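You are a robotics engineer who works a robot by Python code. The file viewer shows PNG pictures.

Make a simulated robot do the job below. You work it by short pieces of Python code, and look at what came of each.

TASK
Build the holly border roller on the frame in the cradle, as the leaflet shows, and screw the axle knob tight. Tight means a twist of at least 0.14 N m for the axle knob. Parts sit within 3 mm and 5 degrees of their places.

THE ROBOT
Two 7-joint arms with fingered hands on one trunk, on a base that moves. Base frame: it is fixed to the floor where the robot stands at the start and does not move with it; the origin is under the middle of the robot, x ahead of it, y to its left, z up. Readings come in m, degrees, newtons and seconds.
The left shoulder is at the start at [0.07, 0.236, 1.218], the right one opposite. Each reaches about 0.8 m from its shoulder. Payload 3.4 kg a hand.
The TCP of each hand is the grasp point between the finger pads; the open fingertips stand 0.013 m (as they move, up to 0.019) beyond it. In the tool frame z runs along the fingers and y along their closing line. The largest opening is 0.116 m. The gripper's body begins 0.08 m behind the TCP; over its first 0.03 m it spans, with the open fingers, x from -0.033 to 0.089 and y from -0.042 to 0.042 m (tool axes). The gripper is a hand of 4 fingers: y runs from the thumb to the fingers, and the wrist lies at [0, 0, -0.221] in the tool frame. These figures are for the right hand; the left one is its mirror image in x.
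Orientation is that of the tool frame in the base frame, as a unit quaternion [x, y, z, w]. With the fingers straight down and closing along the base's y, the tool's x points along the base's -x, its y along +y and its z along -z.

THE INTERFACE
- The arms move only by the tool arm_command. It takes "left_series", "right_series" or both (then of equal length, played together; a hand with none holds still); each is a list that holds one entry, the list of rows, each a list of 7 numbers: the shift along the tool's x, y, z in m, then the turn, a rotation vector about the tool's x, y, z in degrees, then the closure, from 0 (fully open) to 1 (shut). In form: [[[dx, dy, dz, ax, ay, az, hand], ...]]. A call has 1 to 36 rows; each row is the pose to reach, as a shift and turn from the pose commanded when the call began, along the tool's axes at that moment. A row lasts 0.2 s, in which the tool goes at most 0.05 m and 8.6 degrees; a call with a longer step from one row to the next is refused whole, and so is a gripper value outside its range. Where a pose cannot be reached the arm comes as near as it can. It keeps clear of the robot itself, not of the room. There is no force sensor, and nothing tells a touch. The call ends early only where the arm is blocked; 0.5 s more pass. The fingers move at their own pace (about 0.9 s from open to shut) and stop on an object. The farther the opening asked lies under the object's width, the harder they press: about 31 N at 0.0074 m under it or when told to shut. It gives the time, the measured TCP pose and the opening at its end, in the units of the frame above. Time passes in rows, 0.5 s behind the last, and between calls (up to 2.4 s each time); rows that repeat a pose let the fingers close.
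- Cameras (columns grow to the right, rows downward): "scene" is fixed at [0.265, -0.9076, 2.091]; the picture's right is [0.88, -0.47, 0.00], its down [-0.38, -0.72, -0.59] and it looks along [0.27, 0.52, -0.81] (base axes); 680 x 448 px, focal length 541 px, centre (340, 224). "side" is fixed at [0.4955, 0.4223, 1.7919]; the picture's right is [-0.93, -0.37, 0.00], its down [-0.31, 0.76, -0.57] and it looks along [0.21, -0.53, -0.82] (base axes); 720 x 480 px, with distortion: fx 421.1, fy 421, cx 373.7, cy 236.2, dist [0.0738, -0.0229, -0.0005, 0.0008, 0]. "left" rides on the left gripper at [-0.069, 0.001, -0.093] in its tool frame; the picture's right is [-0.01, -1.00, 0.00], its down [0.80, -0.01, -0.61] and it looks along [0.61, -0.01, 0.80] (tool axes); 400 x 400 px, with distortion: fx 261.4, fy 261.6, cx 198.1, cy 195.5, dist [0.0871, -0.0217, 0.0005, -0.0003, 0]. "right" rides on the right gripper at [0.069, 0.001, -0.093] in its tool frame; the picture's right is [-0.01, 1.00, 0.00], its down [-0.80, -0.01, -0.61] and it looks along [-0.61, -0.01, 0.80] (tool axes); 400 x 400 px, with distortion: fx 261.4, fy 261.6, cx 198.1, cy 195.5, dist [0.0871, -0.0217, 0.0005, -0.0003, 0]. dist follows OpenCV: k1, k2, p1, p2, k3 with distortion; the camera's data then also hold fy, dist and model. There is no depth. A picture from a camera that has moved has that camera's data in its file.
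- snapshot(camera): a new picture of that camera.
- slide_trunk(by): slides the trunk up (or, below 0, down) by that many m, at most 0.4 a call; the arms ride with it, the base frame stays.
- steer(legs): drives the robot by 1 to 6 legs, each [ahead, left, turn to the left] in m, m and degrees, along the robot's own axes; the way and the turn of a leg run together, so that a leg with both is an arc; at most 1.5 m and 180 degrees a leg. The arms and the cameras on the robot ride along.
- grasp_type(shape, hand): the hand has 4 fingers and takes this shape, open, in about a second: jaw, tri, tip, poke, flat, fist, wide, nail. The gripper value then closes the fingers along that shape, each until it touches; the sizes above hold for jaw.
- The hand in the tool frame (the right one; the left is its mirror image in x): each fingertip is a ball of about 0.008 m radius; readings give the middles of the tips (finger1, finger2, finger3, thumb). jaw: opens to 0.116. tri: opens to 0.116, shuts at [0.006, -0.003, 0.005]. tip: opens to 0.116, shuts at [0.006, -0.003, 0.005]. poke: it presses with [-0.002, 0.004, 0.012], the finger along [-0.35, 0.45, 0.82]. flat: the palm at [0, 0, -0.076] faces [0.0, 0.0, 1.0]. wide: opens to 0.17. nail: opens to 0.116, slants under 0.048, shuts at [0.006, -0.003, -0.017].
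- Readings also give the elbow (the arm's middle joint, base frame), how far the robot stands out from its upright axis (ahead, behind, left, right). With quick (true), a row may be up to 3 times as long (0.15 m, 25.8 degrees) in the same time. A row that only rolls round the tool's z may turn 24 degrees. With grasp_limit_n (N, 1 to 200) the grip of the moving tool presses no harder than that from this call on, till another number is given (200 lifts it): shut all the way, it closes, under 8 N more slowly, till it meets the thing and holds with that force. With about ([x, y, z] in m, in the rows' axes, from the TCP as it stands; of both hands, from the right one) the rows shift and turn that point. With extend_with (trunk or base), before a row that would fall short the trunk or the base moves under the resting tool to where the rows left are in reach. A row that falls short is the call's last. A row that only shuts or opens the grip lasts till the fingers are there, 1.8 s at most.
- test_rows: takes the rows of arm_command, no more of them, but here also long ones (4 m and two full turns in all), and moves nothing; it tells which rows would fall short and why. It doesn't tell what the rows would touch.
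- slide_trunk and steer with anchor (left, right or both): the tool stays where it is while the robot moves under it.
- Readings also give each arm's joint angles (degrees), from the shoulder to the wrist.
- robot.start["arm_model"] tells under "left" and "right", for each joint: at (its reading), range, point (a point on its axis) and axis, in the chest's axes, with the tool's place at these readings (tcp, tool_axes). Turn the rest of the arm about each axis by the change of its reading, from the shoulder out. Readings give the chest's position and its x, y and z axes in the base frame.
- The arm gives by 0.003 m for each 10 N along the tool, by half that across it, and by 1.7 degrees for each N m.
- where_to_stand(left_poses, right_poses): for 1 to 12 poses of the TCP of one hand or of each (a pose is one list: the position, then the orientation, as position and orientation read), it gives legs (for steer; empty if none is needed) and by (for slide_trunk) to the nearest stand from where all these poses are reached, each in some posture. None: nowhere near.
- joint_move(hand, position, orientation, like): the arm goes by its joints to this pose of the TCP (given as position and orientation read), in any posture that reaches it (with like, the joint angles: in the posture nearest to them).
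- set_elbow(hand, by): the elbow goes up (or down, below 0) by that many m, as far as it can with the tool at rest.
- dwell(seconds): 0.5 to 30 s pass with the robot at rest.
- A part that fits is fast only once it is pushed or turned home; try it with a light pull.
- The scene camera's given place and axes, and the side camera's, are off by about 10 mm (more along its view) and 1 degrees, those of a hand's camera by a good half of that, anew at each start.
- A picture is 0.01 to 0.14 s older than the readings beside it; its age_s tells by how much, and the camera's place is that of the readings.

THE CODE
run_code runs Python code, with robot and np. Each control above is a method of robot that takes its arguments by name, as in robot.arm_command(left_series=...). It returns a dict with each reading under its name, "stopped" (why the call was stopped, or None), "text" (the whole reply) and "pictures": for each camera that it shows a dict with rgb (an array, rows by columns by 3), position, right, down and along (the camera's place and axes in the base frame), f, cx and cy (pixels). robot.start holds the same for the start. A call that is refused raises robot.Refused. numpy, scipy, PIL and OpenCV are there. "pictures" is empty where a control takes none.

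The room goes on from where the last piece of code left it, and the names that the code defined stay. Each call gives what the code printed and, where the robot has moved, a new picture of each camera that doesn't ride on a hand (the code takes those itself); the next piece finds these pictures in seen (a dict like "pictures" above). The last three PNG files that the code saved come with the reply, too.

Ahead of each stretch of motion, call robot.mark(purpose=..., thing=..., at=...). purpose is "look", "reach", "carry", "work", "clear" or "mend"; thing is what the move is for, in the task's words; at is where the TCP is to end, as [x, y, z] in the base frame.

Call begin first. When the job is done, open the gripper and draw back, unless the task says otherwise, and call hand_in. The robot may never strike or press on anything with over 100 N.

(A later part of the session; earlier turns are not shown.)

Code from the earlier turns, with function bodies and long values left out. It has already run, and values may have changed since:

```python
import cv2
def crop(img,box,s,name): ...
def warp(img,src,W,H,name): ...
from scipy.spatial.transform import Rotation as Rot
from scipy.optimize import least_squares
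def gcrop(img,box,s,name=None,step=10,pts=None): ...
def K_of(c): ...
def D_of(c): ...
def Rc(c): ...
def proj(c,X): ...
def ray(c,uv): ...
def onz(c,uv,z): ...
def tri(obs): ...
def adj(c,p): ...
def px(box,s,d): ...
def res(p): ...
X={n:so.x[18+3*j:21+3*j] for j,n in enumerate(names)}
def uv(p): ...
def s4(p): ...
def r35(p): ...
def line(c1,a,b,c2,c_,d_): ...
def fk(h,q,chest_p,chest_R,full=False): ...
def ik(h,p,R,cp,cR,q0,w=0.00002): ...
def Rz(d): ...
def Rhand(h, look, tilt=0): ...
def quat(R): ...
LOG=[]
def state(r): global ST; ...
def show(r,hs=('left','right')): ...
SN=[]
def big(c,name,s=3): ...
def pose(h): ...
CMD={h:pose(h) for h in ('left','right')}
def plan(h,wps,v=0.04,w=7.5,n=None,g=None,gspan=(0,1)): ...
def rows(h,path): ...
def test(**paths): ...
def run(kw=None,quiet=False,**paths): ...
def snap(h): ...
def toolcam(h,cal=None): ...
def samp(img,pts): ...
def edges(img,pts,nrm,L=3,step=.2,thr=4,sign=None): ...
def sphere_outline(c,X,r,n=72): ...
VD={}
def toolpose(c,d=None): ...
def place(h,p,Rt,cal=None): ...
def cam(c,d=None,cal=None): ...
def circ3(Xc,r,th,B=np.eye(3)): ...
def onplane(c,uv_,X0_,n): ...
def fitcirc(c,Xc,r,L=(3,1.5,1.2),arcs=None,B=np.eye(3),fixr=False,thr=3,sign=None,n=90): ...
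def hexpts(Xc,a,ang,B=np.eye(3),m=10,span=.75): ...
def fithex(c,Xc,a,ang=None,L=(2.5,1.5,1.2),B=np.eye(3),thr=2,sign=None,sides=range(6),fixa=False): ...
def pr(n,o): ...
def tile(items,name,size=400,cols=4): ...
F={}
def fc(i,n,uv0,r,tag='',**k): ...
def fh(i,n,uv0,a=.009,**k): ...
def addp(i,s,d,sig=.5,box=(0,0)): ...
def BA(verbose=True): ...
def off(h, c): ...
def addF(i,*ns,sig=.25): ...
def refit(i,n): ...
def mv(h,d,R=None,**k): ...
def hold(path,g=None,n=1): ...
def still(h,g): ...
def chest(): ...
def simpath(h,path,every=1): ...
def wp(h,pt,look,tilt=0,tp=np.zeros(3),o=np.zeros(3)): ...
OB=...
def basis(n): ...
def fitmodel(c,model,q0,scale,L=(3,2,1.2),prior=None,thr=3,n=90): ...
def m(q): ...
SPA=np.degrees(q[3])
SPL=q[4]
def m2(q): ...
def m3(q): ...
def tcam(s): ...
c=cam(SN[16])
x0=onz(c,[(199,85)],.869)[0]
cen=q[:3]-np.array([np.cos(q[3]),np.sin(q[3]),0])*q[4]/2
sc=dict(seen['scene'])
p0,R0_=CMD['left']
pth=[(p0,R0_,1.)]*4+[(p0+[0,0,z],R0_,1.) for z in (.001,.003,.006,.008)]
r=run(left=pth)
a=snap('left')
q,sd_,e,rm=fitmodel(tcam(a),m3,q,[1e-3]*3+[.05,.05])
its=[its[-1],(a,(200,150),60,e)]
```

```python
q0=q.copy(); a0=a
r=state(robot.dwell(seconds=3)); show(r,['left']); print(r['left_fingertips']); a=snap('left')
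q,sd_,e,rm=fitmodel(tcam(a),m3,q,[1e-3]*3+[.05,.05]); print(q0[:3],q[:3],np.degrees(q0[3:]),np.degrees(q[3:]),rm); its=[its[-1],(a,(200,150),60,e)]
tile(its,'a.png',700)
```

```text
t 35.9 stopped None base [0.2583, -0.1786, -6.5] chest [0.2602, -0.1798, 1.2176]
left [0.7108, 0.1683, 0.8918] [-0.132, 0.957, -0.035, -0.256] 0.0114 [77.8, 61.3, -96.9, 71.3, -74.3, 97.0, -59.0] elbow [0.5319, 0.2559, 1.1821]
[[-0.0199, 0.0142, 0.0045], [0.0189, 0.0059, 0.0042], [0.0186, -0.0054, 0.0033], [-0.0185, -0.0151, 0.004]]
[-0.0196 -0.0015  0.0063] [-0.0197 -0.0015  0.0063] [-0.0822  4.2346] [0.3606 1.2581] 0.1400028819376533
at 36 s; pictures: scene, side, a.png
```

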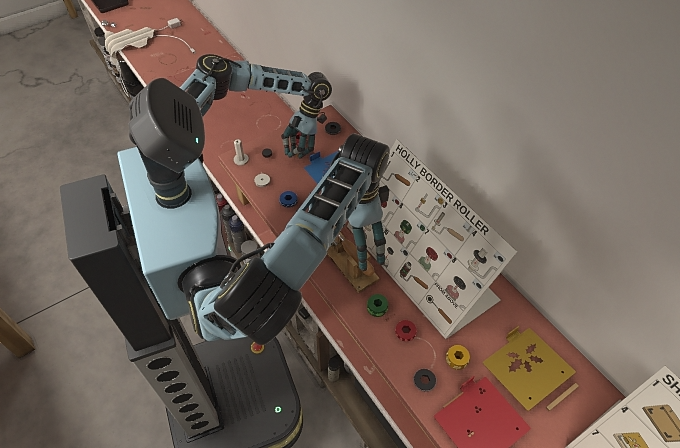

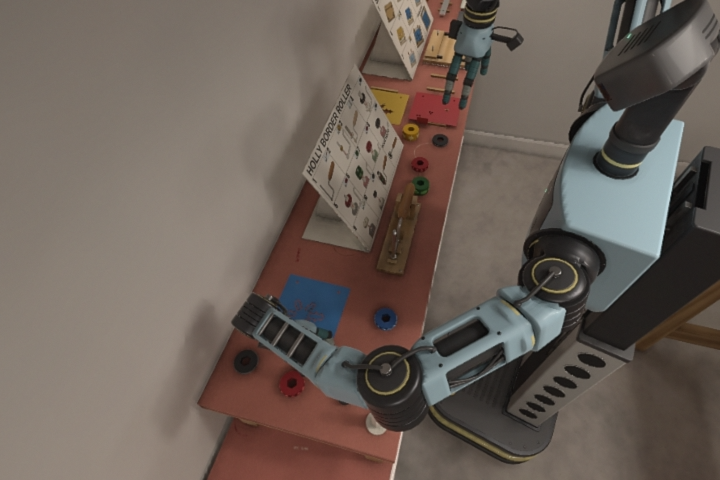

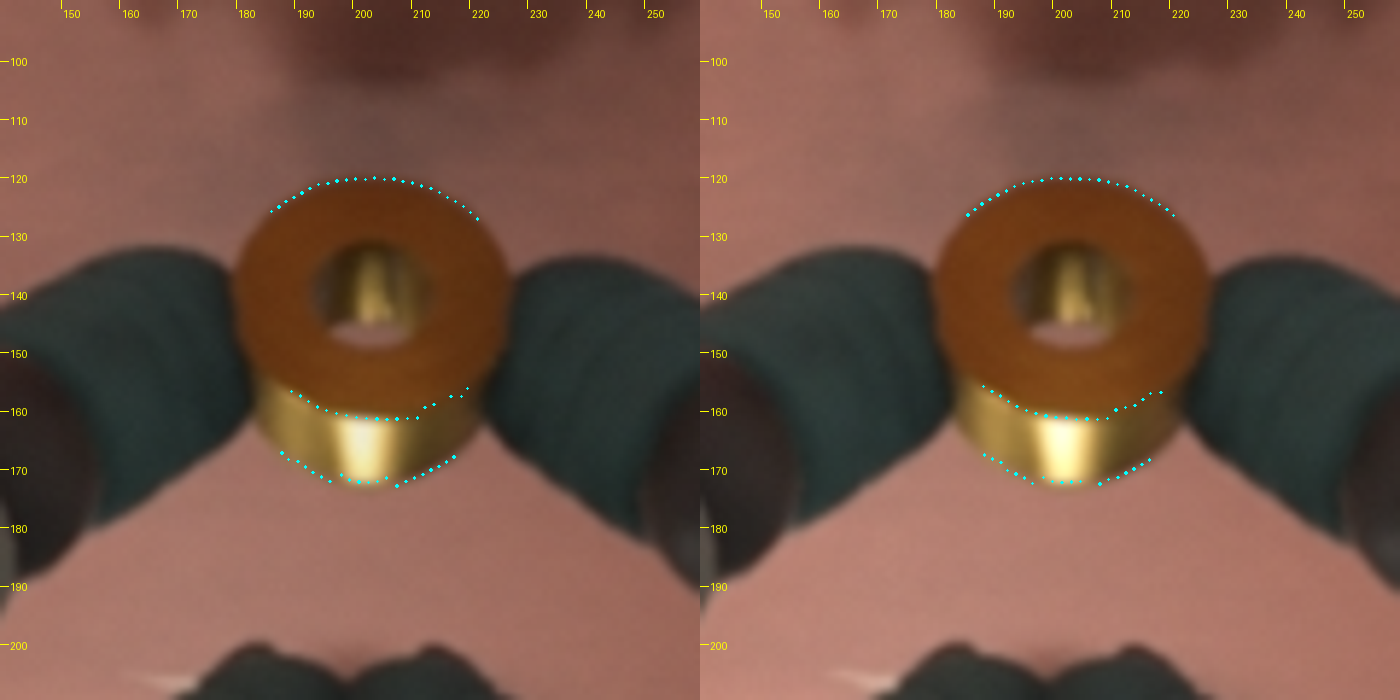

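```python
SP=np.array([-.0196,-.0015,.0063]); oL=np.array([-.002,.0005,0]); tx,ty,tz=X['tip']
pth=plan('left',[wp('left',[.721,.16,.92],183,-18,SP,oL),wp('left',[.705,.07,.985],135,22,SP,oL),wp('left',[.672,-.10,1.035],100,55,SP,oL),wp('left',[tx,ty,tz+.036],95,60,SP,oL)],v=.03,w=6)
full=pth+[(wp('left',[tx,ty,z],95,60,SP,oL)+(1,)) for z in (1.0,.96,.925)]
simpath('left',full,4); print(len(pth))
t=robot.test_rows(left_series=[rows('left',full)])['text']; print(t)
```

```text
0 [ 79.  62. -97.  74. -76.  97. -59.] 0.0 elbow [0.529 0.257 1.185] wrist [0.812 0.191 1.094]
4 [ 85.  75. -95.  99. -85.  91. -63.] 0.0 elbow [0.481 0.291 1.207] wrist [0.752 0.159 1.159]
8 [ 87.  85. -93. 115. -89.  81. -76.] 0.0 elbow [0.436 0.31  1.213] wrist [0.695 0.151 1.183]
12 [ 87.  94. -93. 127. -92.  67. -91.] 0.0 elbow [0.396 0.319 1.215] wrist [0.645 0.145 1.189]
16 [  87.   97.  -94.  131.  -80.   53. -112.] 0.0 elbow [0.38  0.321 1.215] wrist [0.628 0.147 1.184]
20 [  85.   89.  -97.  131.  -63.   39. -135.] 0.0 elbow [0.416 0.315 1.211] wrist [0.636 0.11  1.161]
24 [  78.   76. -101.  124.  -48.   28. -159.] 0.0 elbow [0.472 0.294 1.192] wrist [0.65  0.066 1.097]
26 [  57.   71.  -90.  116.  -47.   26. -171.] 0.0 elbow [0.48  0.283 1.152] wrist [0.65  0.066 1.022]
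24
every row is in reach
left fingertips at the last pose, as now bent (base frame): [[0.68, -0.136, 0.926], [0.67, -0.117, 0.894], [0.658, -0.118, 0.894], [0.65, -0.138, 0.927]]
at 36 s; pictures: scene, side
```

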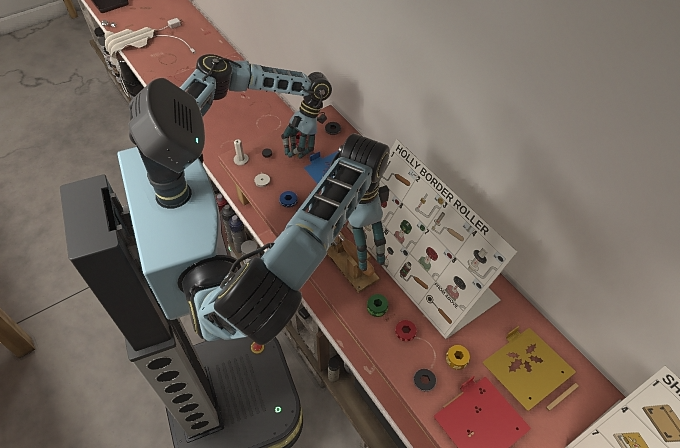

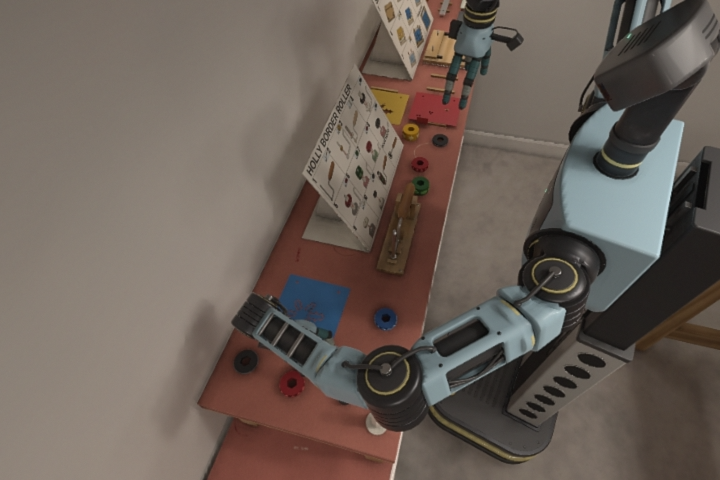

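```python
r=run(left=pth); print(r['left_fingertips']); a=snap('left'); print(a['id']); big(a,'b.png',3)
q,sd_,e,rm=fitmodel(tcam(a),m3,q,[1e-3]*3+[.05,.05]); print(q[:3],np.degrees(q[3:]),rm)
pts=np.vstack([e,proj(cam(a),circ3(X['tip'],.003,np.linspace(0,6.28,20)))])
tile([(a,(200,165),50,pts)],'a.png',1000)
```

```text
left rows 24 err mm [-1.8 -0.7  0.3] deg [-0.14  0.18 -0.15]
t 41.5 stopped None base [0.2583, -0.1786, -6.5] chest [0.2606, -0.1799, 1.2197]
left [0.6653, -0.1254, 1.0155] [0.585, 0.638, -0.34, 0.368] 0.0115 [77.5, 78.7, -95.8, 127.4, -50.8, 31.3, -152.8] elbow [0.4628, 0.2998, 1.2024]
[[-0.0186, 0.0145, 0.0037], [0.0189, 0.0059, 0.0042], [0.0186, -0.0054, 0.0033], [-0.0185, -0.0151, 0.004]]
21
[-0.0187 -0.002   0.0081] [-0.1956 -0.1974] 0.20233430580093884
at 41 s; pictures: scene, side, b.png, a.png
```

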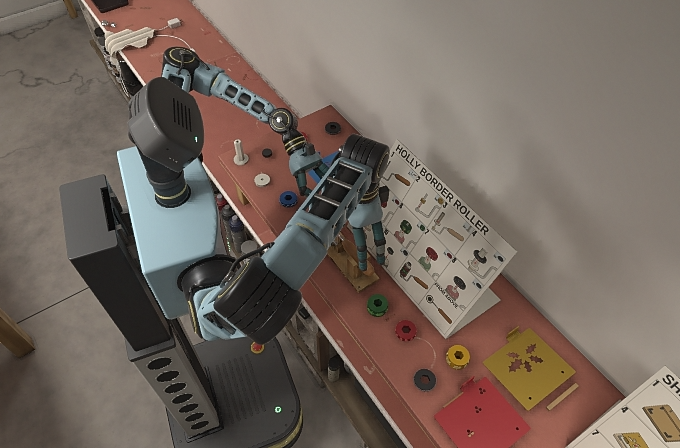

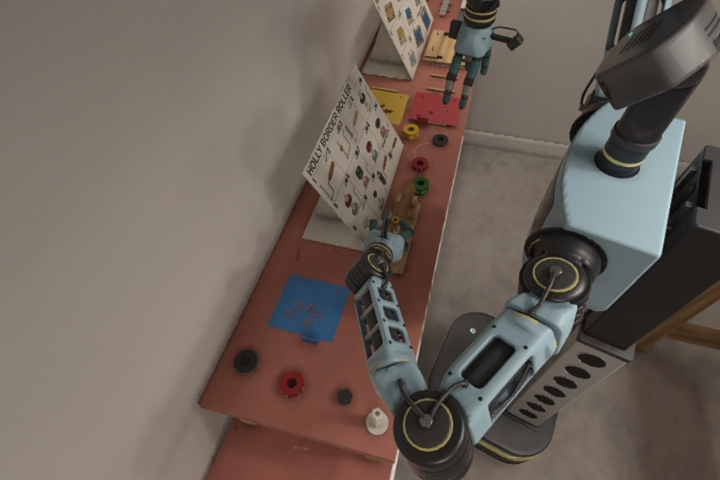

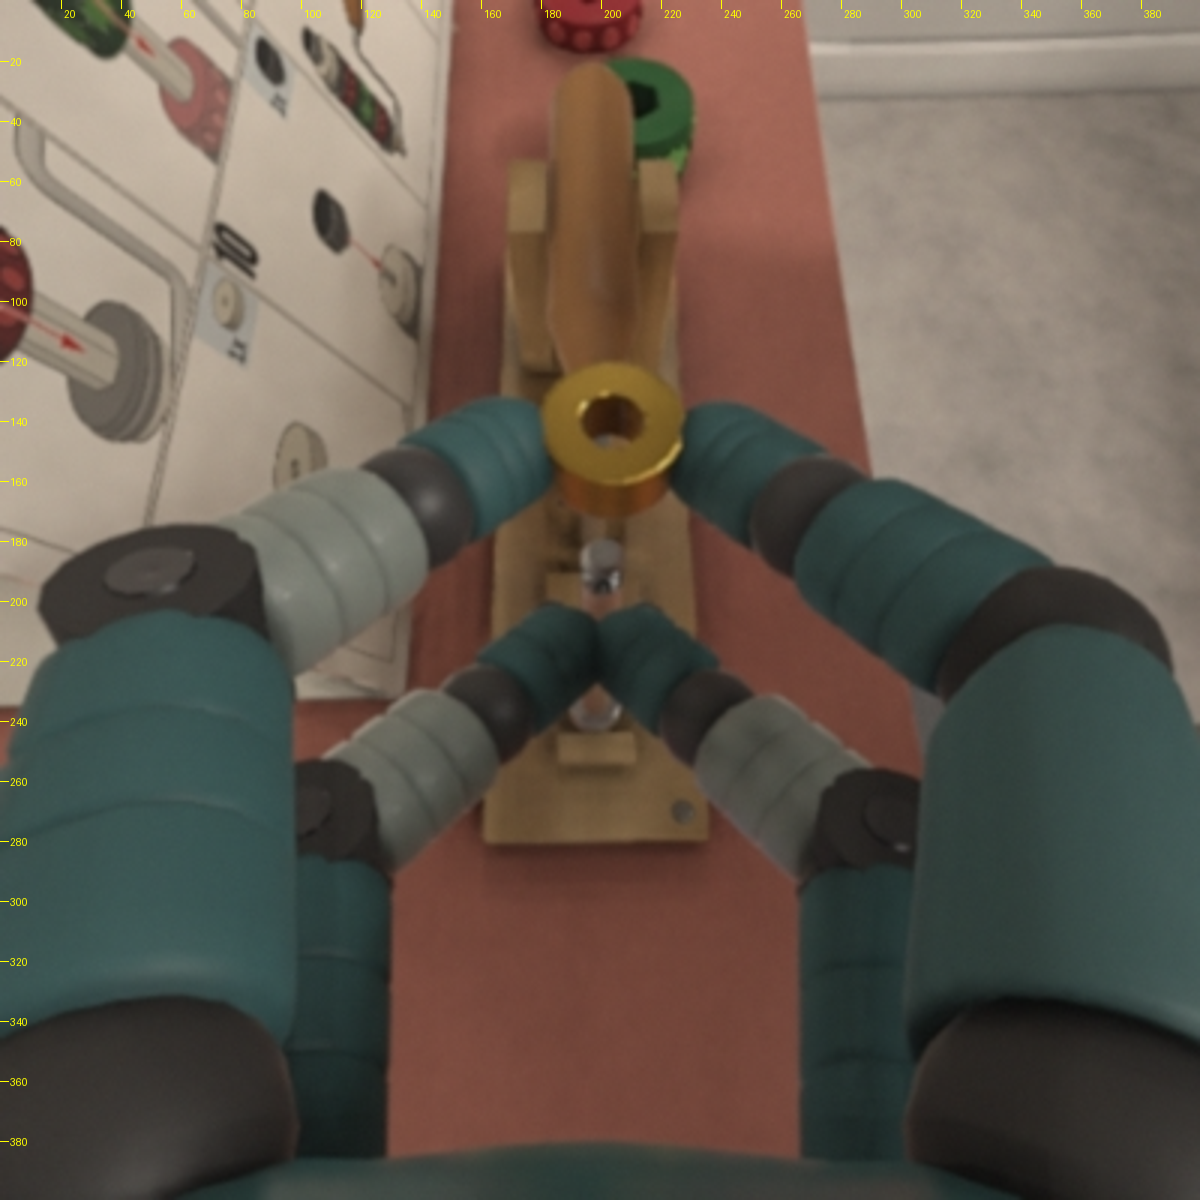

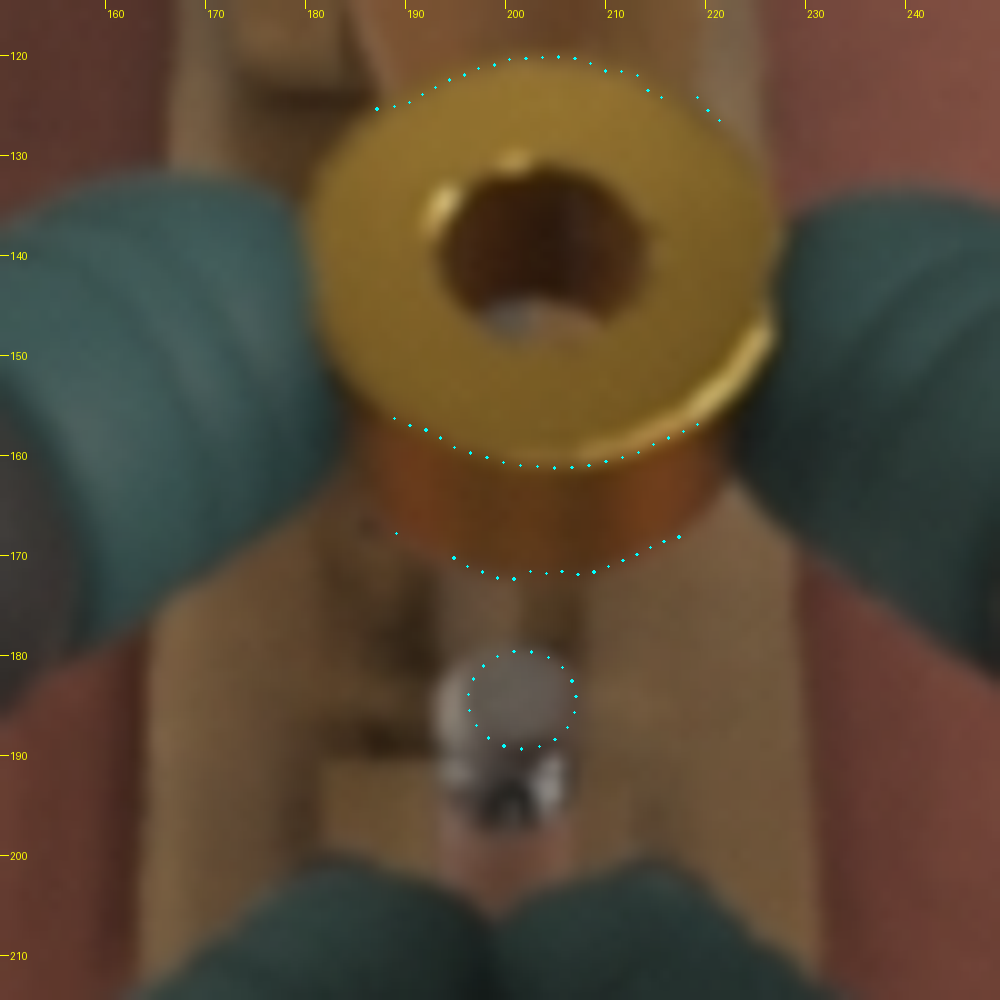

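```python
its=[]
fc(21,'tip',(201,184.3),.003,L=(1.5,1),arcs=[(20,250)],thr=1.5); fc(12,'tip',(199.5,60.2),.003,L=(1.5,1),arcs=[(60,340)],thr=1.5)
fc(21,'s1',(227,270),.0035,L=(1.5,1),thr=1.5); fc(21,'collar',(197.8,235.5),.0075,L=(1.5,1),arcs=[(180,360)],thr=1.5); fc(12,'collar',(198.7,121.3),.0075,L=(1.5,1),arcs=[(130,50)],thr=1.5)
tile(its,'a.png',350)
OB=[o for o in OB if not(o[0]==12 and o[1] in('tip','collar'))]
addF(21,'tip','s1','collar',sig=.35); addF(12,'tip','collar',sig=.35); addp(21,3,dict(lf1=(406,699)),.5)
EXTRA=[lambda Pn:(Pn['tip'][:2]-Pn['collar'][:2])/.001]
BA(False)
for n in('tip','collar','s1','cap','sc1'): print(n,X[n])
p,Rt=toolpose(SN[21]); print('spacer',p+Rt@SP,'axis',Rt@np.array([-.867,0,-.4985]),'tip by ray',onz(cam(SN[21]),[F[(21,'tip')]['uv']],X['tip'][2]))
def m4(q):
    n=Rot.from_rotvec([0,q[3],0]).apply(Rot.from_rotvec(np.array([.5,0,-.866])*q[4]).apply([-.866,0,-.5])); B=basis(n)
    return [(q[:3]+n*.0047,.00993,B,[(25,155),(215,325)]),(q[:3]-n*.0047,.00993,B,[(225,315)]),(q[:3]+n*.0047,q[5],B,None),(q[:3]-n*.0047,q[5],B,[(65,115)])]
for i in (19,20,21):
    q,sd_,e,rm=fitmodel(tcam(SN[i]),m4,np.r_[SP,0,0,.0042],[1e-3]*3+[.05,.05,1e-3],L=(2,1.2,1)); print(q[:3],np.degrees(q[3:5]),q[5],np.degrees(sd_[3:5]),rm)
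```

```text
(21, 'tip') {'X': array([ 0.665 , -0.1395,  0.993 ]), 'r': np.float64(0.0032), 'uv': array([201.5905, 184.5057]), 'rms': np.float64(0.1436), 'n': np.int64(49)}
(12, 'tip') {'X': array([ 0.6651, -0.1398,  0.993 ]), 'r': np.float64(0.003), 'uv': array([199.3126,  59.8578]), 'rms': np.float64(0.1066), 'n': np.int64(56)}
(21, 's1') {'X': array([ 0.6352, -0.1115,  0.87  ]), 'r': np.float64(0.0037), 'uv': array([227.1009, 270.1156]), 'rms': np.float64(0.0712), 'n': np.int64(90)}
(21, 'collar') {'X': array([ 0.6658, -0.1394,  0.8802]), 'r': np.float64(0.0083), 'uv': array([197.7505, 234.8823]), 'rms': np.float64(0.0998), 'n': np.int64(36)}
(12, 'collar') {'X': array([ 0.6648, -0.1398,  0.8802]), 'r': np.float64(0.0081), 'uv': array([198.5622, 121.0244]), 'rms': np.float64(0.1409), 'n': np.int64(65)}
cost 30.061178698700672 172
left [-0.05 -0.59 -2.84] [-0.1  -0.09 -0.48] sd [0.54 0.53 0.6 ] [0.13 0.11 0.1 ]
right [ 1.49 -4.31  0.85] [-0.21  0.02  0.31] sd [0.93 0.96 1.02] [0.16 0.15 0.13]
tip [ 0.665  -0.1395  0.9931]
collar [ 0.6653 -0.1393  0.8805]
s1 [ 0.6352 -0.1111  0.8704]
cap [0.5869 0.1304 0.868 ]
sc1 [0.72   0.121  0.8598]
spacer [ 0.6653 -0.1401  1.0298] axis [0.0045 0.0012 1.0001] tip by ray [[ 0.6649 -0.1394  0.9931]]
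[-0.0196 -0.0015  0.0063] [ 0.2199 -0.3473] 0.004324276492061312 [0.2738 0.4976] 0.14750647015880225
[-0.0196 -0.0015  0.0063] [ 0.2497 -0.2811] 0.004317795299285884 [0.2729 0.4586] 0.14009241863645353
[-0.0195 -0.0016  0.0064] [ 0.8033 -0.977 ] 0.0042532489085882925 [0.2363 0.5064] 0.1363404267296514
at 41 s; pictures: a.png
```

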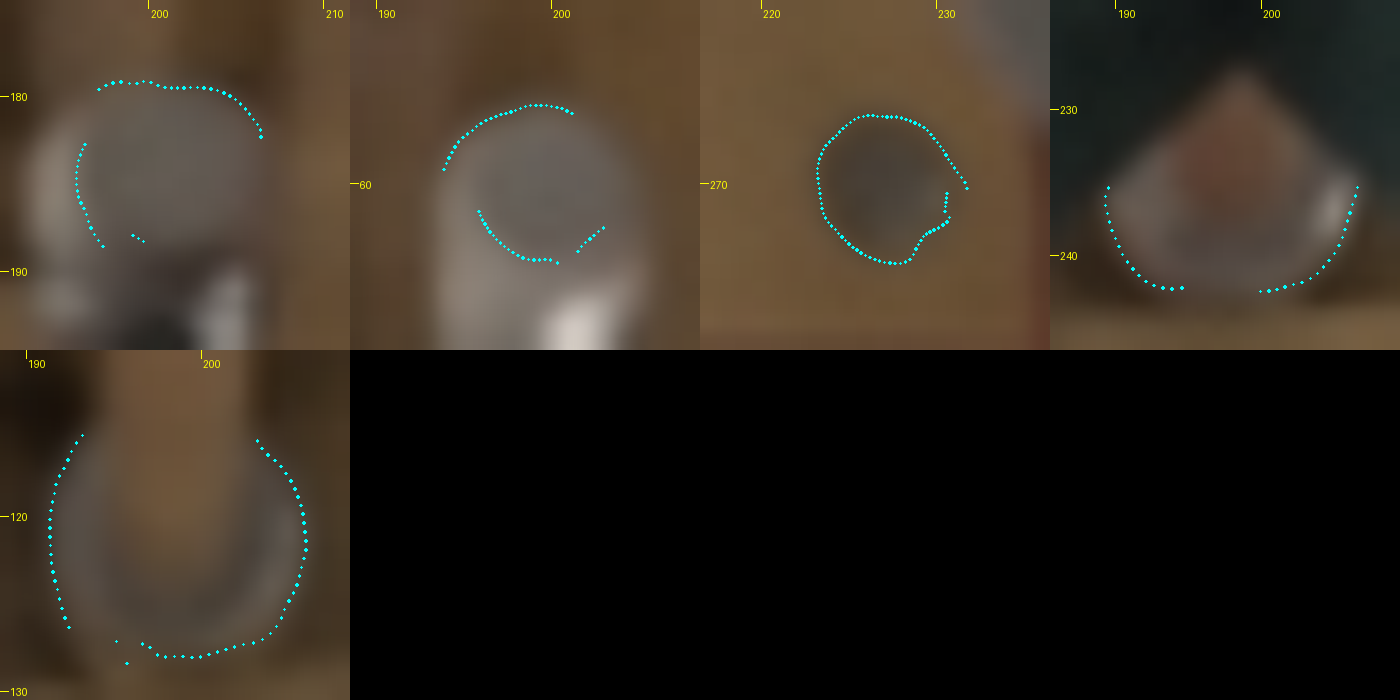

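```python
from scipy.ndimage import gaussian_filter
def ortho(c,Xc,half,res,B=np.eye(3)):
    g=np.arange(-half,half+1e-9,res); gx,gy=np.meshgrid(g,g); W=Xc+gx.reshape(-1,1)*B[:,0]+gy.reshape(-1,1)*B[:,1]
    return samp(c['rgb'],proj(c,W).reshape(len(g),len(g),2))
def track(c0,c1,Xc,half=.008,res=.0004,search=.004,B=np.eye(3)):
    A=ortho(c0,Xc,half,res,B).astype('f4'); Bm=ortho(c1,Xc,half+search,res,B).astype('f4')
    hp=lambda I:gaussian_filter(I,(1,1,0))
    m=cv2.matchTemplate(hp(Bm),hp(A),cv2.TM_CCOEFF_NORMED); j,i=np.unravel_index(m.argmax(),m.shape)
    if min(i,j)==0 or i==m.shape[1]-1 or j==m.shape[0]-1: return None,0
    sub=lambda a,b,c:0.5*(a-c)/(a-2*b+c)
    d=(np.array([i+sub(*m[j,i-1:i+2]),j+sub(*m[j-1:j+2,i])])-(m.shape[0]-1)/2)*res
    return proj(c1,Xc+B[:,:2]@d)[0],m.max()
def locate(s,refs,verbose=True,minq=.85):
    """refine picture s's pose on patches seen in earlier pictures; refs: list of (picture, 3D point)"""
    c1=cam(s); ob=[]
    for s0,Xc in refs:
        u,qq=track(cam(s0),c1,Xc)
        if u is not None and qq>minq: ob.append((Xc,u,qq))
    Pw=np.array([o[0] for o in ob]); Uo=np.array([o[1] for o in ob])
    f=lambda d:np.r_[((proj(cam(s,d),Pw)-Uo)/.25).ravel(),d/np.r_[[.0008]*3,[.0012]*3]]
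    so=least_squares(f,np.zeros(6),x_scale=1e-3,loss='soft_l1'); VD[s['id']]=so.x
    if verbose: print('locate',len(ob),'of',len(refs),(so.x[:3]*1e3).round(2),np.degrees(so.x[3:]).round(2),'res',(so.fun[:-6].reshape(-1,2)*.25).round(2).tolist())
c=cam(SN[21])
REF21=[(SN[21],onz(c,[u],z)[0]) for u,z in [((227,270),.8704),((161.5,280),.8704),((235.5,279.5),.8704),((186,253.5),.882),((211.5,254),.882),((135,232.5),.862),((181,77),.945),((225,77),.945)]]
X['tip'][:2]=[.6654,-.1394]
p,Rt=toolpose(SN[21]); d=np.r_[X['tip'][:2],X['tip'][2]+.0075]-(p+Rt@SP); print(d)
r=run(left=mv('left',d,n=4)); a=snap('left'); locate(a,REF21); p,Rt=toolpose(a); print('spacer-tip mm',(p+Rt@SP-X['tip'])*1e3)
big(a,'a.png',3)
```

```text
[ 0.0001  0.0007 -0.0292]
left rows 4 err mm [-2.1 -0.1  1. ] deg [-0.21  0.24 -0.19]
t 42.6 stopped None base [0.2583, -0.1786, -6.5] chest [0.2607, -0.1799, 1.2197]
left [0.6651, -0.1241, 0.987] [0.585, 0.638, -0.341, 0.368] 0.0115 [73.1, 77.0, -96.6, 125.1, -49.6, 28.8, -158.3] elbow [0.4675, 0.2952, 1.1937]
locate 2 of 8 [ 0.78 -0.21  1.45] [-0.02  0.01  0.02] res [[-0.17, 0.15], [0.11, -0.22]]
spacer-tip mm [-0.7    -0.8373  9.1201]
at 43 s; pictures: scene, side, a.png
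```

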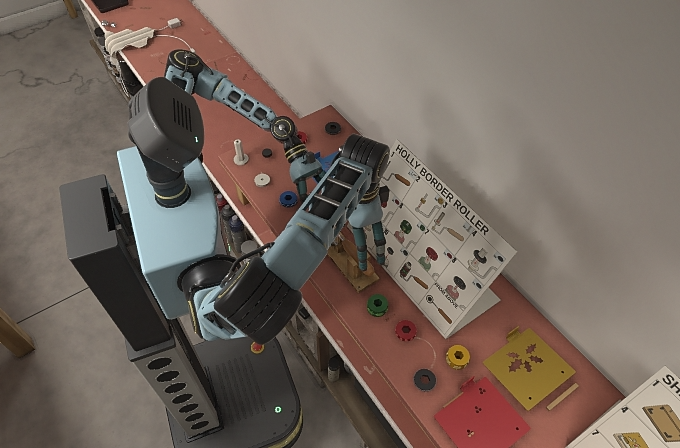

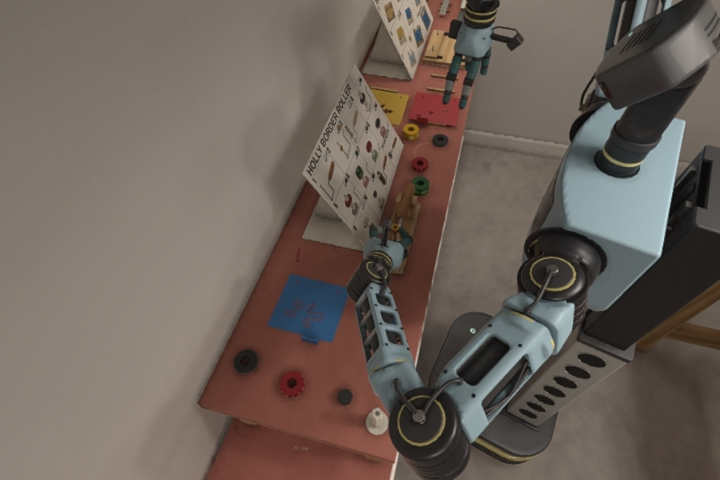

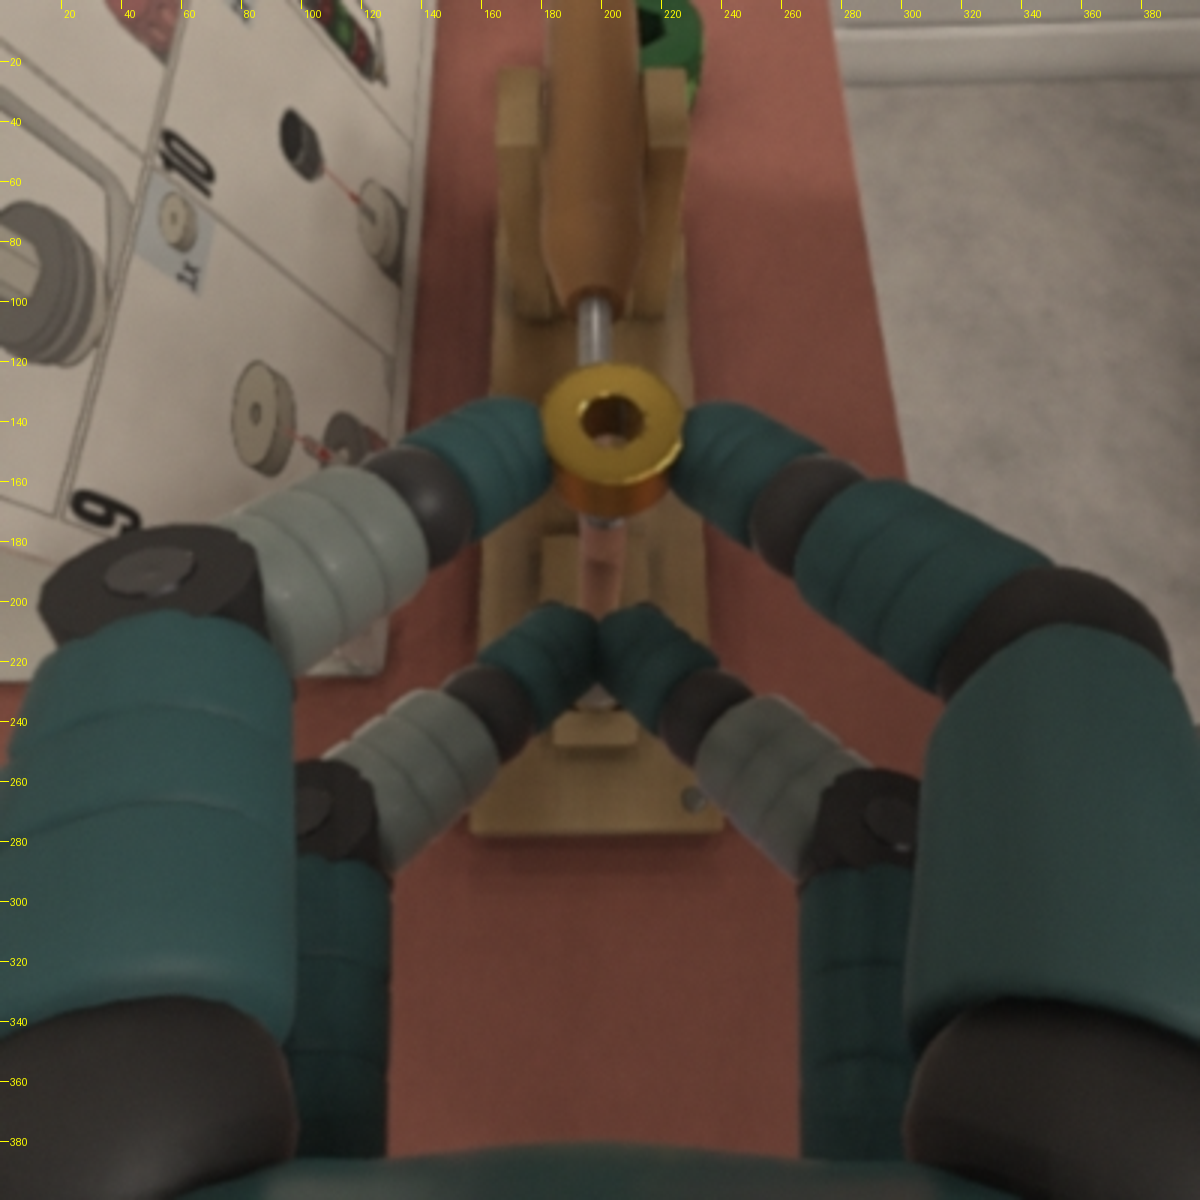

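```python
def leaf():
    Q=np.array([X[n] for n in('lf1','lf2','lt1','lt2')]); n=np.linalg.svd(Q-Q.mean(0))[2][2]; return X['lf1'],basis(n)
def locate(s,refs,verbose=True,minq=.8,extra=()):
    VD[s['id']]=np.zeros(6); c1=cam(s); ob=list(extra)
    for s0,Xc,half,B in refs:
        u0=proj(c1,Xc)[0]
        if u0.min()<8 or u0.max()>392: continue
        u,qq=track(cam(s0),c1,Xc,half=half,B=B,search=.003)
        if u is not None and qq>minq: ob.append((Xc,u,qq))
    Pw=np.array([o[0] for o in ob]); Uo=np.array([o[1] for o in ob])
    f=lambda d:np.r_[((proj(cam(s,d),Pw)-Uo)/.25).ravel(),d/np.r_[[.0008]*3,[.0012]*3]]
    so=least_squares(f,np.zeros(6),x_scale=1e-3,loss='soft_l1'); VD[s['id']]=so.x
    if verbose: print('locate',len(ob),'of',len(refs),(so.x[:3]*1e3).round(2),np.degrees(so.x[3:]).round(2),'res',(so.fun[:-6].reshape(-1,2)*.25).round(2).tolist())
c=cam(SN[21]); L0,LB=leaf(); I3=np.eye(3)
REF21=[(SN[21],onz(c,[u],z)[0],.0045,I3) for u,z in [((227,270),.8704),((161.5,280),.8704),((235.5,279.5),.8704),((186,253.5),.882),((211.5,254),.882),((135,232.5),.862)]]
REF21+=[(SN[21],onplane(c,[u],L0,LB[:,2])[0],.008,LB) for u in [(78,84),(110,73),(79,116),(76,101),(130,92),(45,140),(97,146),(127,42)]]
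locate(a,REF21); p,Rt=toolpose(a); print('spacer-tip mm',(p+Rt@SP-X['tip'])*1e3)
th=np.linspace(0,6.28,30); c=cam(a)
pts=np.vstack([proj(c,circ3(X['tip']-[0,0,z],.0039,th)) for z in (.0105,.03)])
tile([(a,(200,165),50,pts)],'a.png',1000)
```

```text
locate 12 of 14 [ 1.13 -0.32 -0.1 ] [0.03 0.04 0.03] res [[0.26, -0.0], [-0.43, -0.22], [-0.11, -0.32], [1.91, -0.04], [-0.09, -0.06], [0.1, 0.11], [0.03, 0.01], [-0.05, -0.07], [0.01, 0.15], [-0.29, 0.13], [0.02, 0.14], [0.13, 0.07]]
spacer-tip mm [-0.3396 -0.9676  7.5559]
at 43 s; pictures: a.png
```

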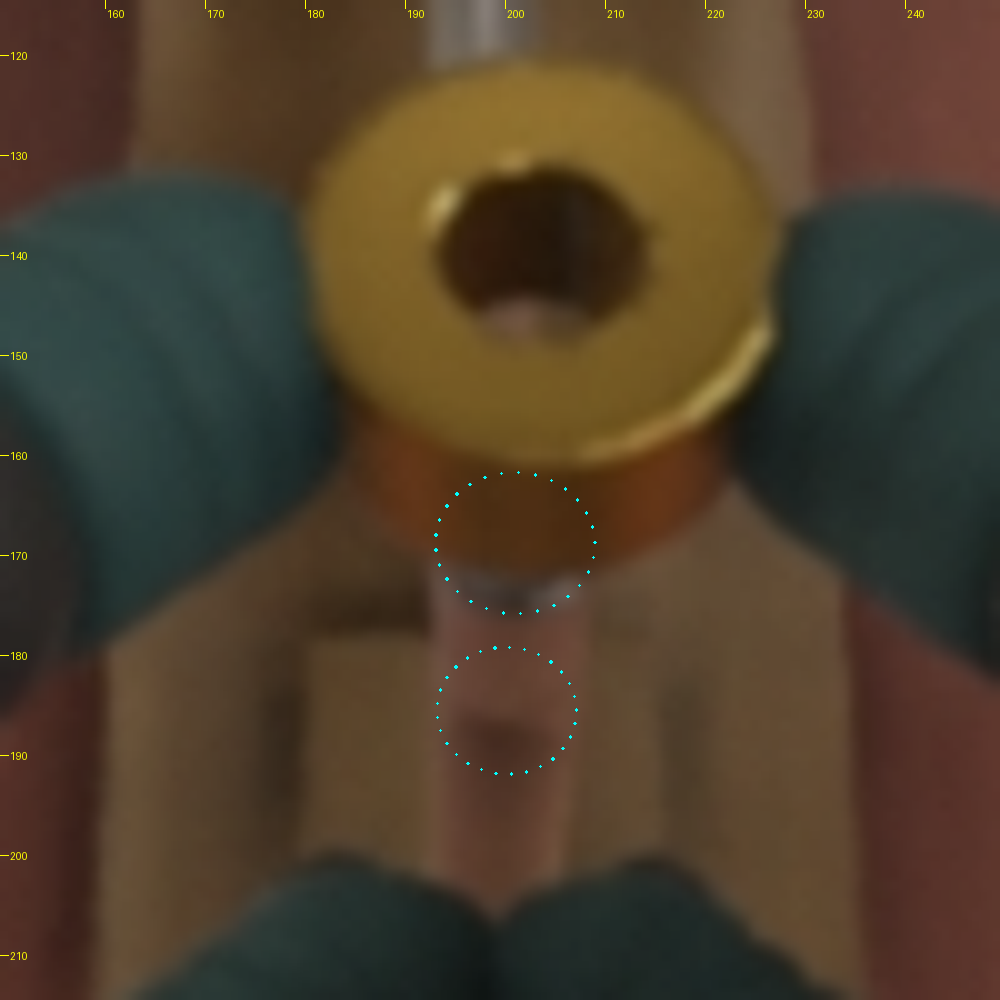

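```python
p0,R0_=CMD['left']; c_=np.array([.00055,.0009,0])
pth=[(p0+c_+[0,0,-z],R0_,1.) for z in (.0005,.002,.004,.006,.0085,.011,.0135)]
r=run(left=pth); print(r['left_fingertips']); a=snap('left'); locate(a,REF21); p,Rt=toolpose(a); print('spacer-tip mm',(p+Rt@SP-X['tip'])*1e3)
q,sd_,e,rm=fitmodel(tcam(a),m4,np.r_[SP,0,0,.0042],[1e-3]*3+[.05,.05,1e-3],L=(2,1.2,1)); print(q[:3],np.degrees(q[3:5]),rm)
tile([(a,(200,165),50,None)],'a.png',1000)
```

```text
left rows 7 err mm [-2.6  1.   1.6] deg [-0.07  0.25 -0.18]
t 44.5 stopped None base [0.2583, -0.1786, -6.5] chest [0.2606, -0.18, 1.2197]
left [0.6651, -0.1221, 0.9741] [0.585, 0.638, -0.34, 0.367] 0.0112 [70.9, 76.2, -96.6, 123.6, -48.6, 28.1, -161.3] elbow [0.4675, 0.2924, 1.1874]
[[-0.0187, 0.0125, 0.003], [0.0189, 0.0059, 0.0042], [0.0186, -0.0054, 0.0033], [-0.0186, -0.0166, 0.0051]]
locate 8 of 14 [ 1.85 -1.36 -0.66] [ 0.02 -0.   -0.05] res [[0.01, 0.13], [-1.05, -1.02], [-0.11, -0.14], [0.17, 0.09], [0.11, 0.07], [-0.05, -0.19], [0.07, 0.04], [0.07, 0.29]]
spacer-tip mm [ 0.9375  0.0293 -6.2719]
[-0.0192 -0.0021  0.0067] [ 0.8157 -7.2893] 0.13879736118969077
at 44 s; pictures: scene, side, a.png
```

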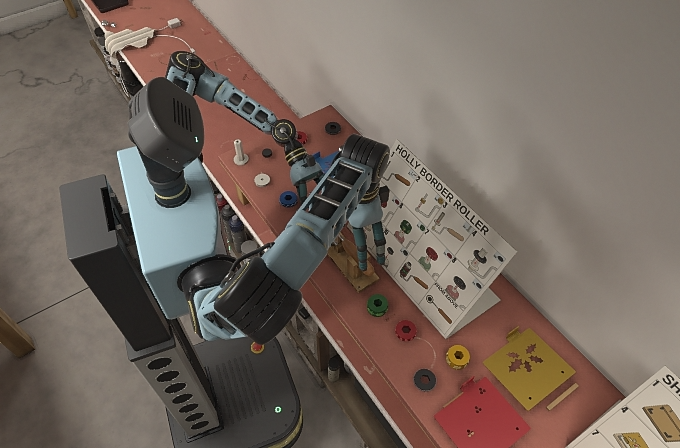

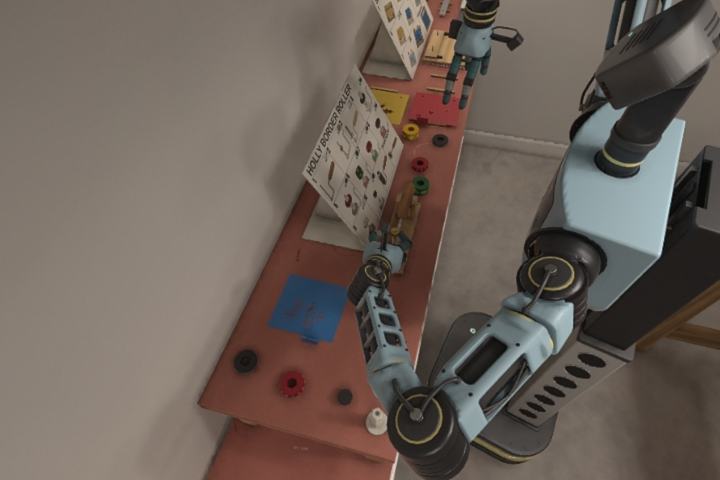

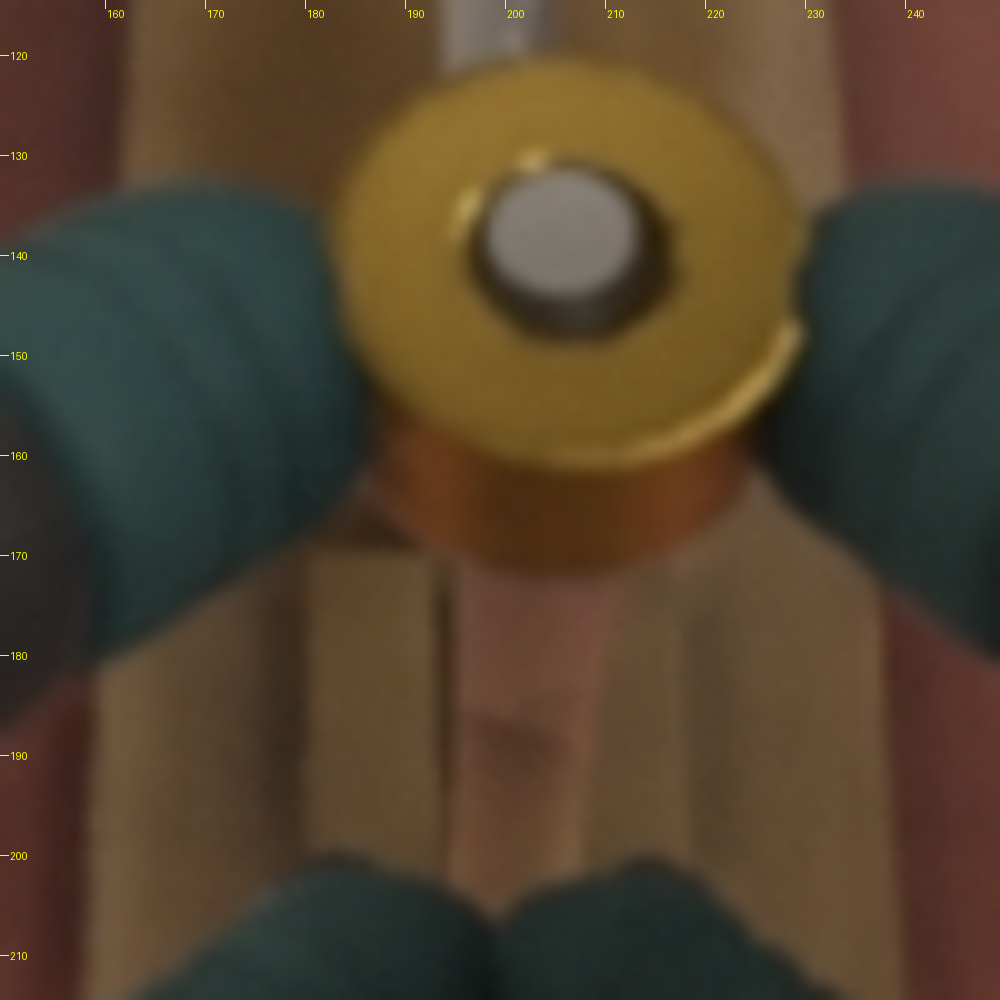

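```python
p0,R0_=CMD['left']; c_=np.array([-.0007,0,0])
pth=[(p0+c_+[0,0,-z],R0_,1.) for z in (.003,.009,.017,.026,.035,.044,.052,.057)]
r=run(left=pth); print(r['left_fingertips']); a=snap('left'); locate(a,REF21); p,Rt=toolpose(a); print('spacer-tip mm',(p+Rt@SP-X['tip'])*1e3)
big(a,'a.png',3)
```

```text
left rows 8 err mm [-2.  -0.4  2. ] deg [-0.07  0.25 -0.18]
t 46.9 stopped None base [0.2583, -0.1786, -6.5] chest [0.2596, -0.1806, 1.2167]
left [0.665, -0.1235, 0.9175] [0.585, 0.638, -0.34, 0.367] 0.0105 [63.4, 72.1, -97.5, 117.6, -43.0, 24.8, -173.5] elbow [0.4805, 0.2849, 1.1598]
[[-0.0188, 0.0131, 0.004], [0.0189, 0.0059, 0.0042], [0.0186, -0.0054, 0.0033], [-0.0186, -0.0166, 0.0051]]
locate 1 of 14 [ 0.07  0.28 -0.25] [0. 0. 0.] res [[-0.01, 0.02]]
spacer-tip mm [ -1.0774   1.4091 -62.7589]
at 47 s; pictures: scene, side, a.png
```

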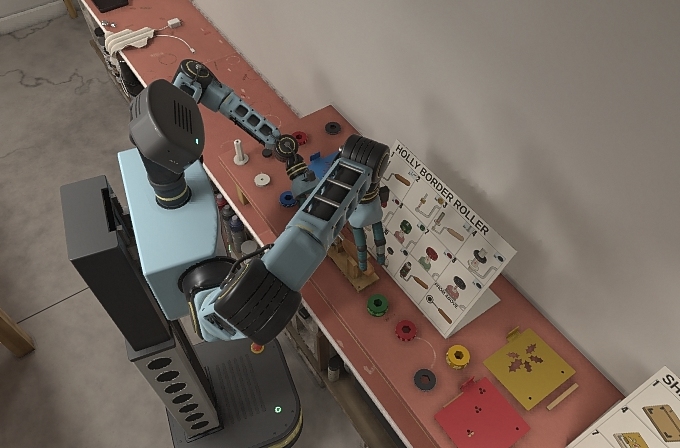

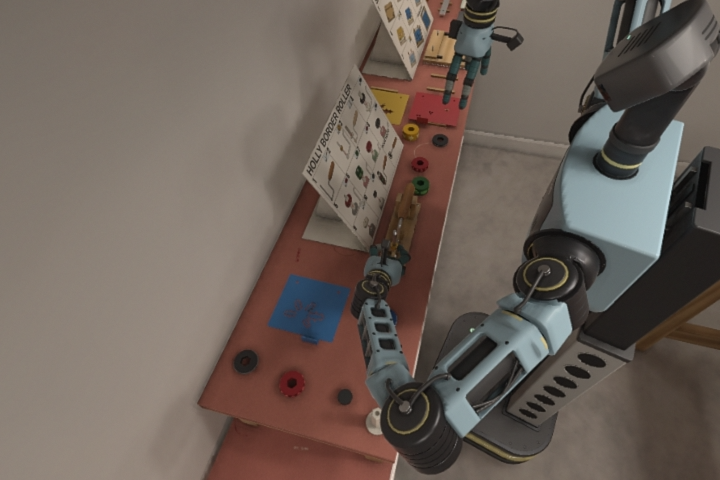

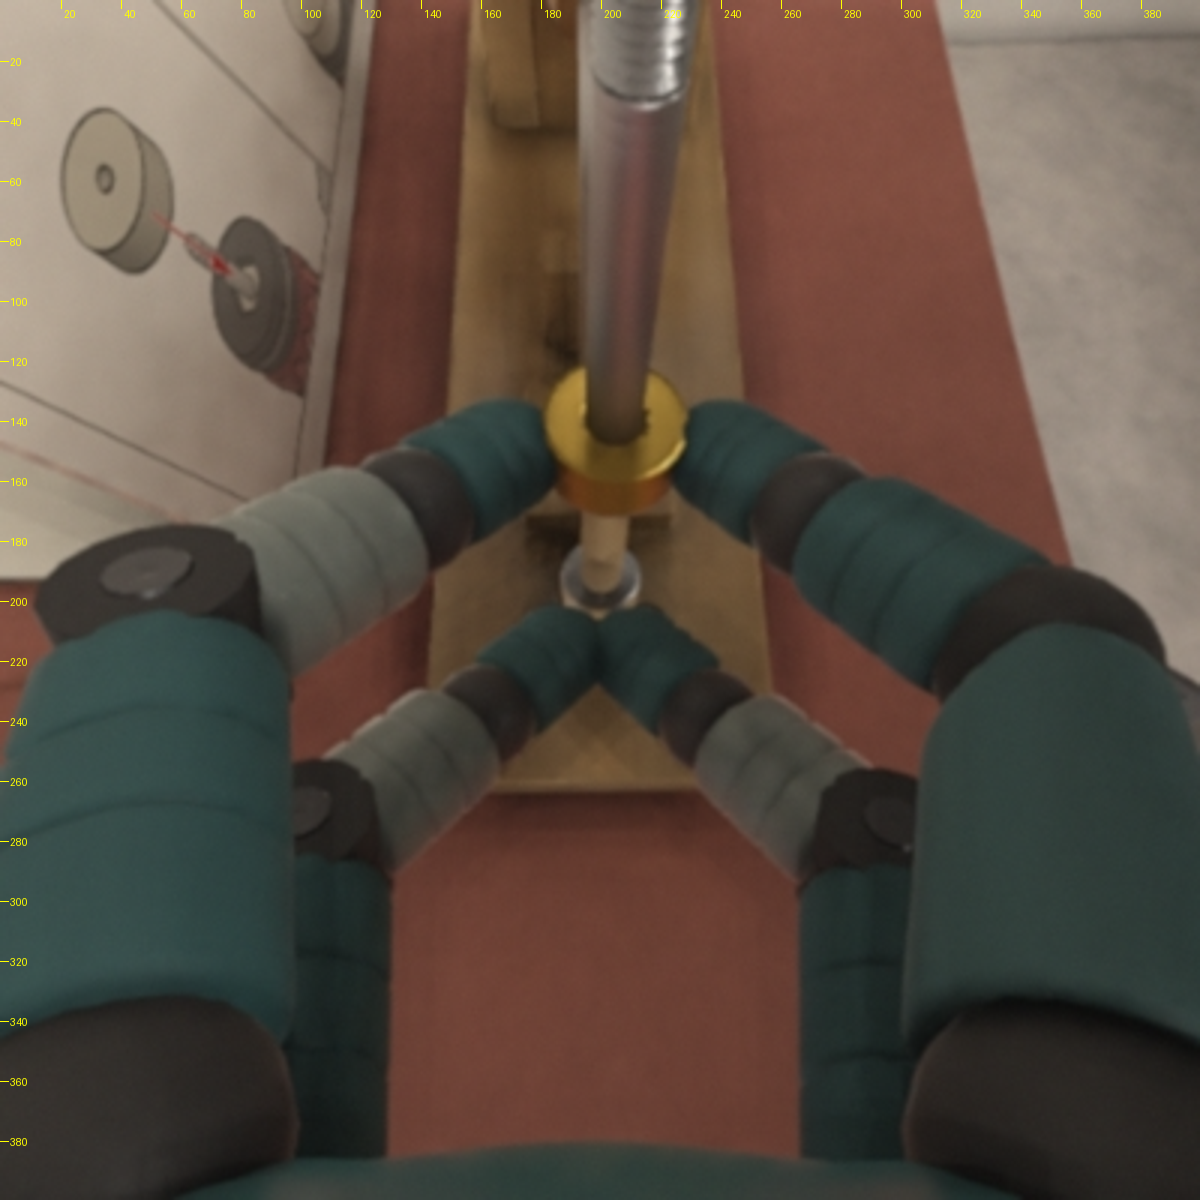

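```python
robot.mark(purpose='clear',thing='brass spacer',at=[0.665,-0.123,0.917])
r=run(left=still('left',.66)); a=snap('left'); big(a,'a.png',3); print(a['id'])
```

```text
left rows 1 err mm [-3.7  0.1  0.6] deg [-0.07  0.25 -0.18]
t 48.1 stopped None base [0.2583, -0.1786, -6.5] chest [0.2595, -0.1804, 1.2167]
left [0.6633, -0.123, 0.9161] [0.585, 0.638, -0.34, 0.367] 0.0389 [62.8, 72.2, -96.9, 117.6, -43.2, 24.9, -173.5] elbow [0.4788, 0.2829, 1.1649]
25
at 48 s; pictures: scene, side, a.png
```

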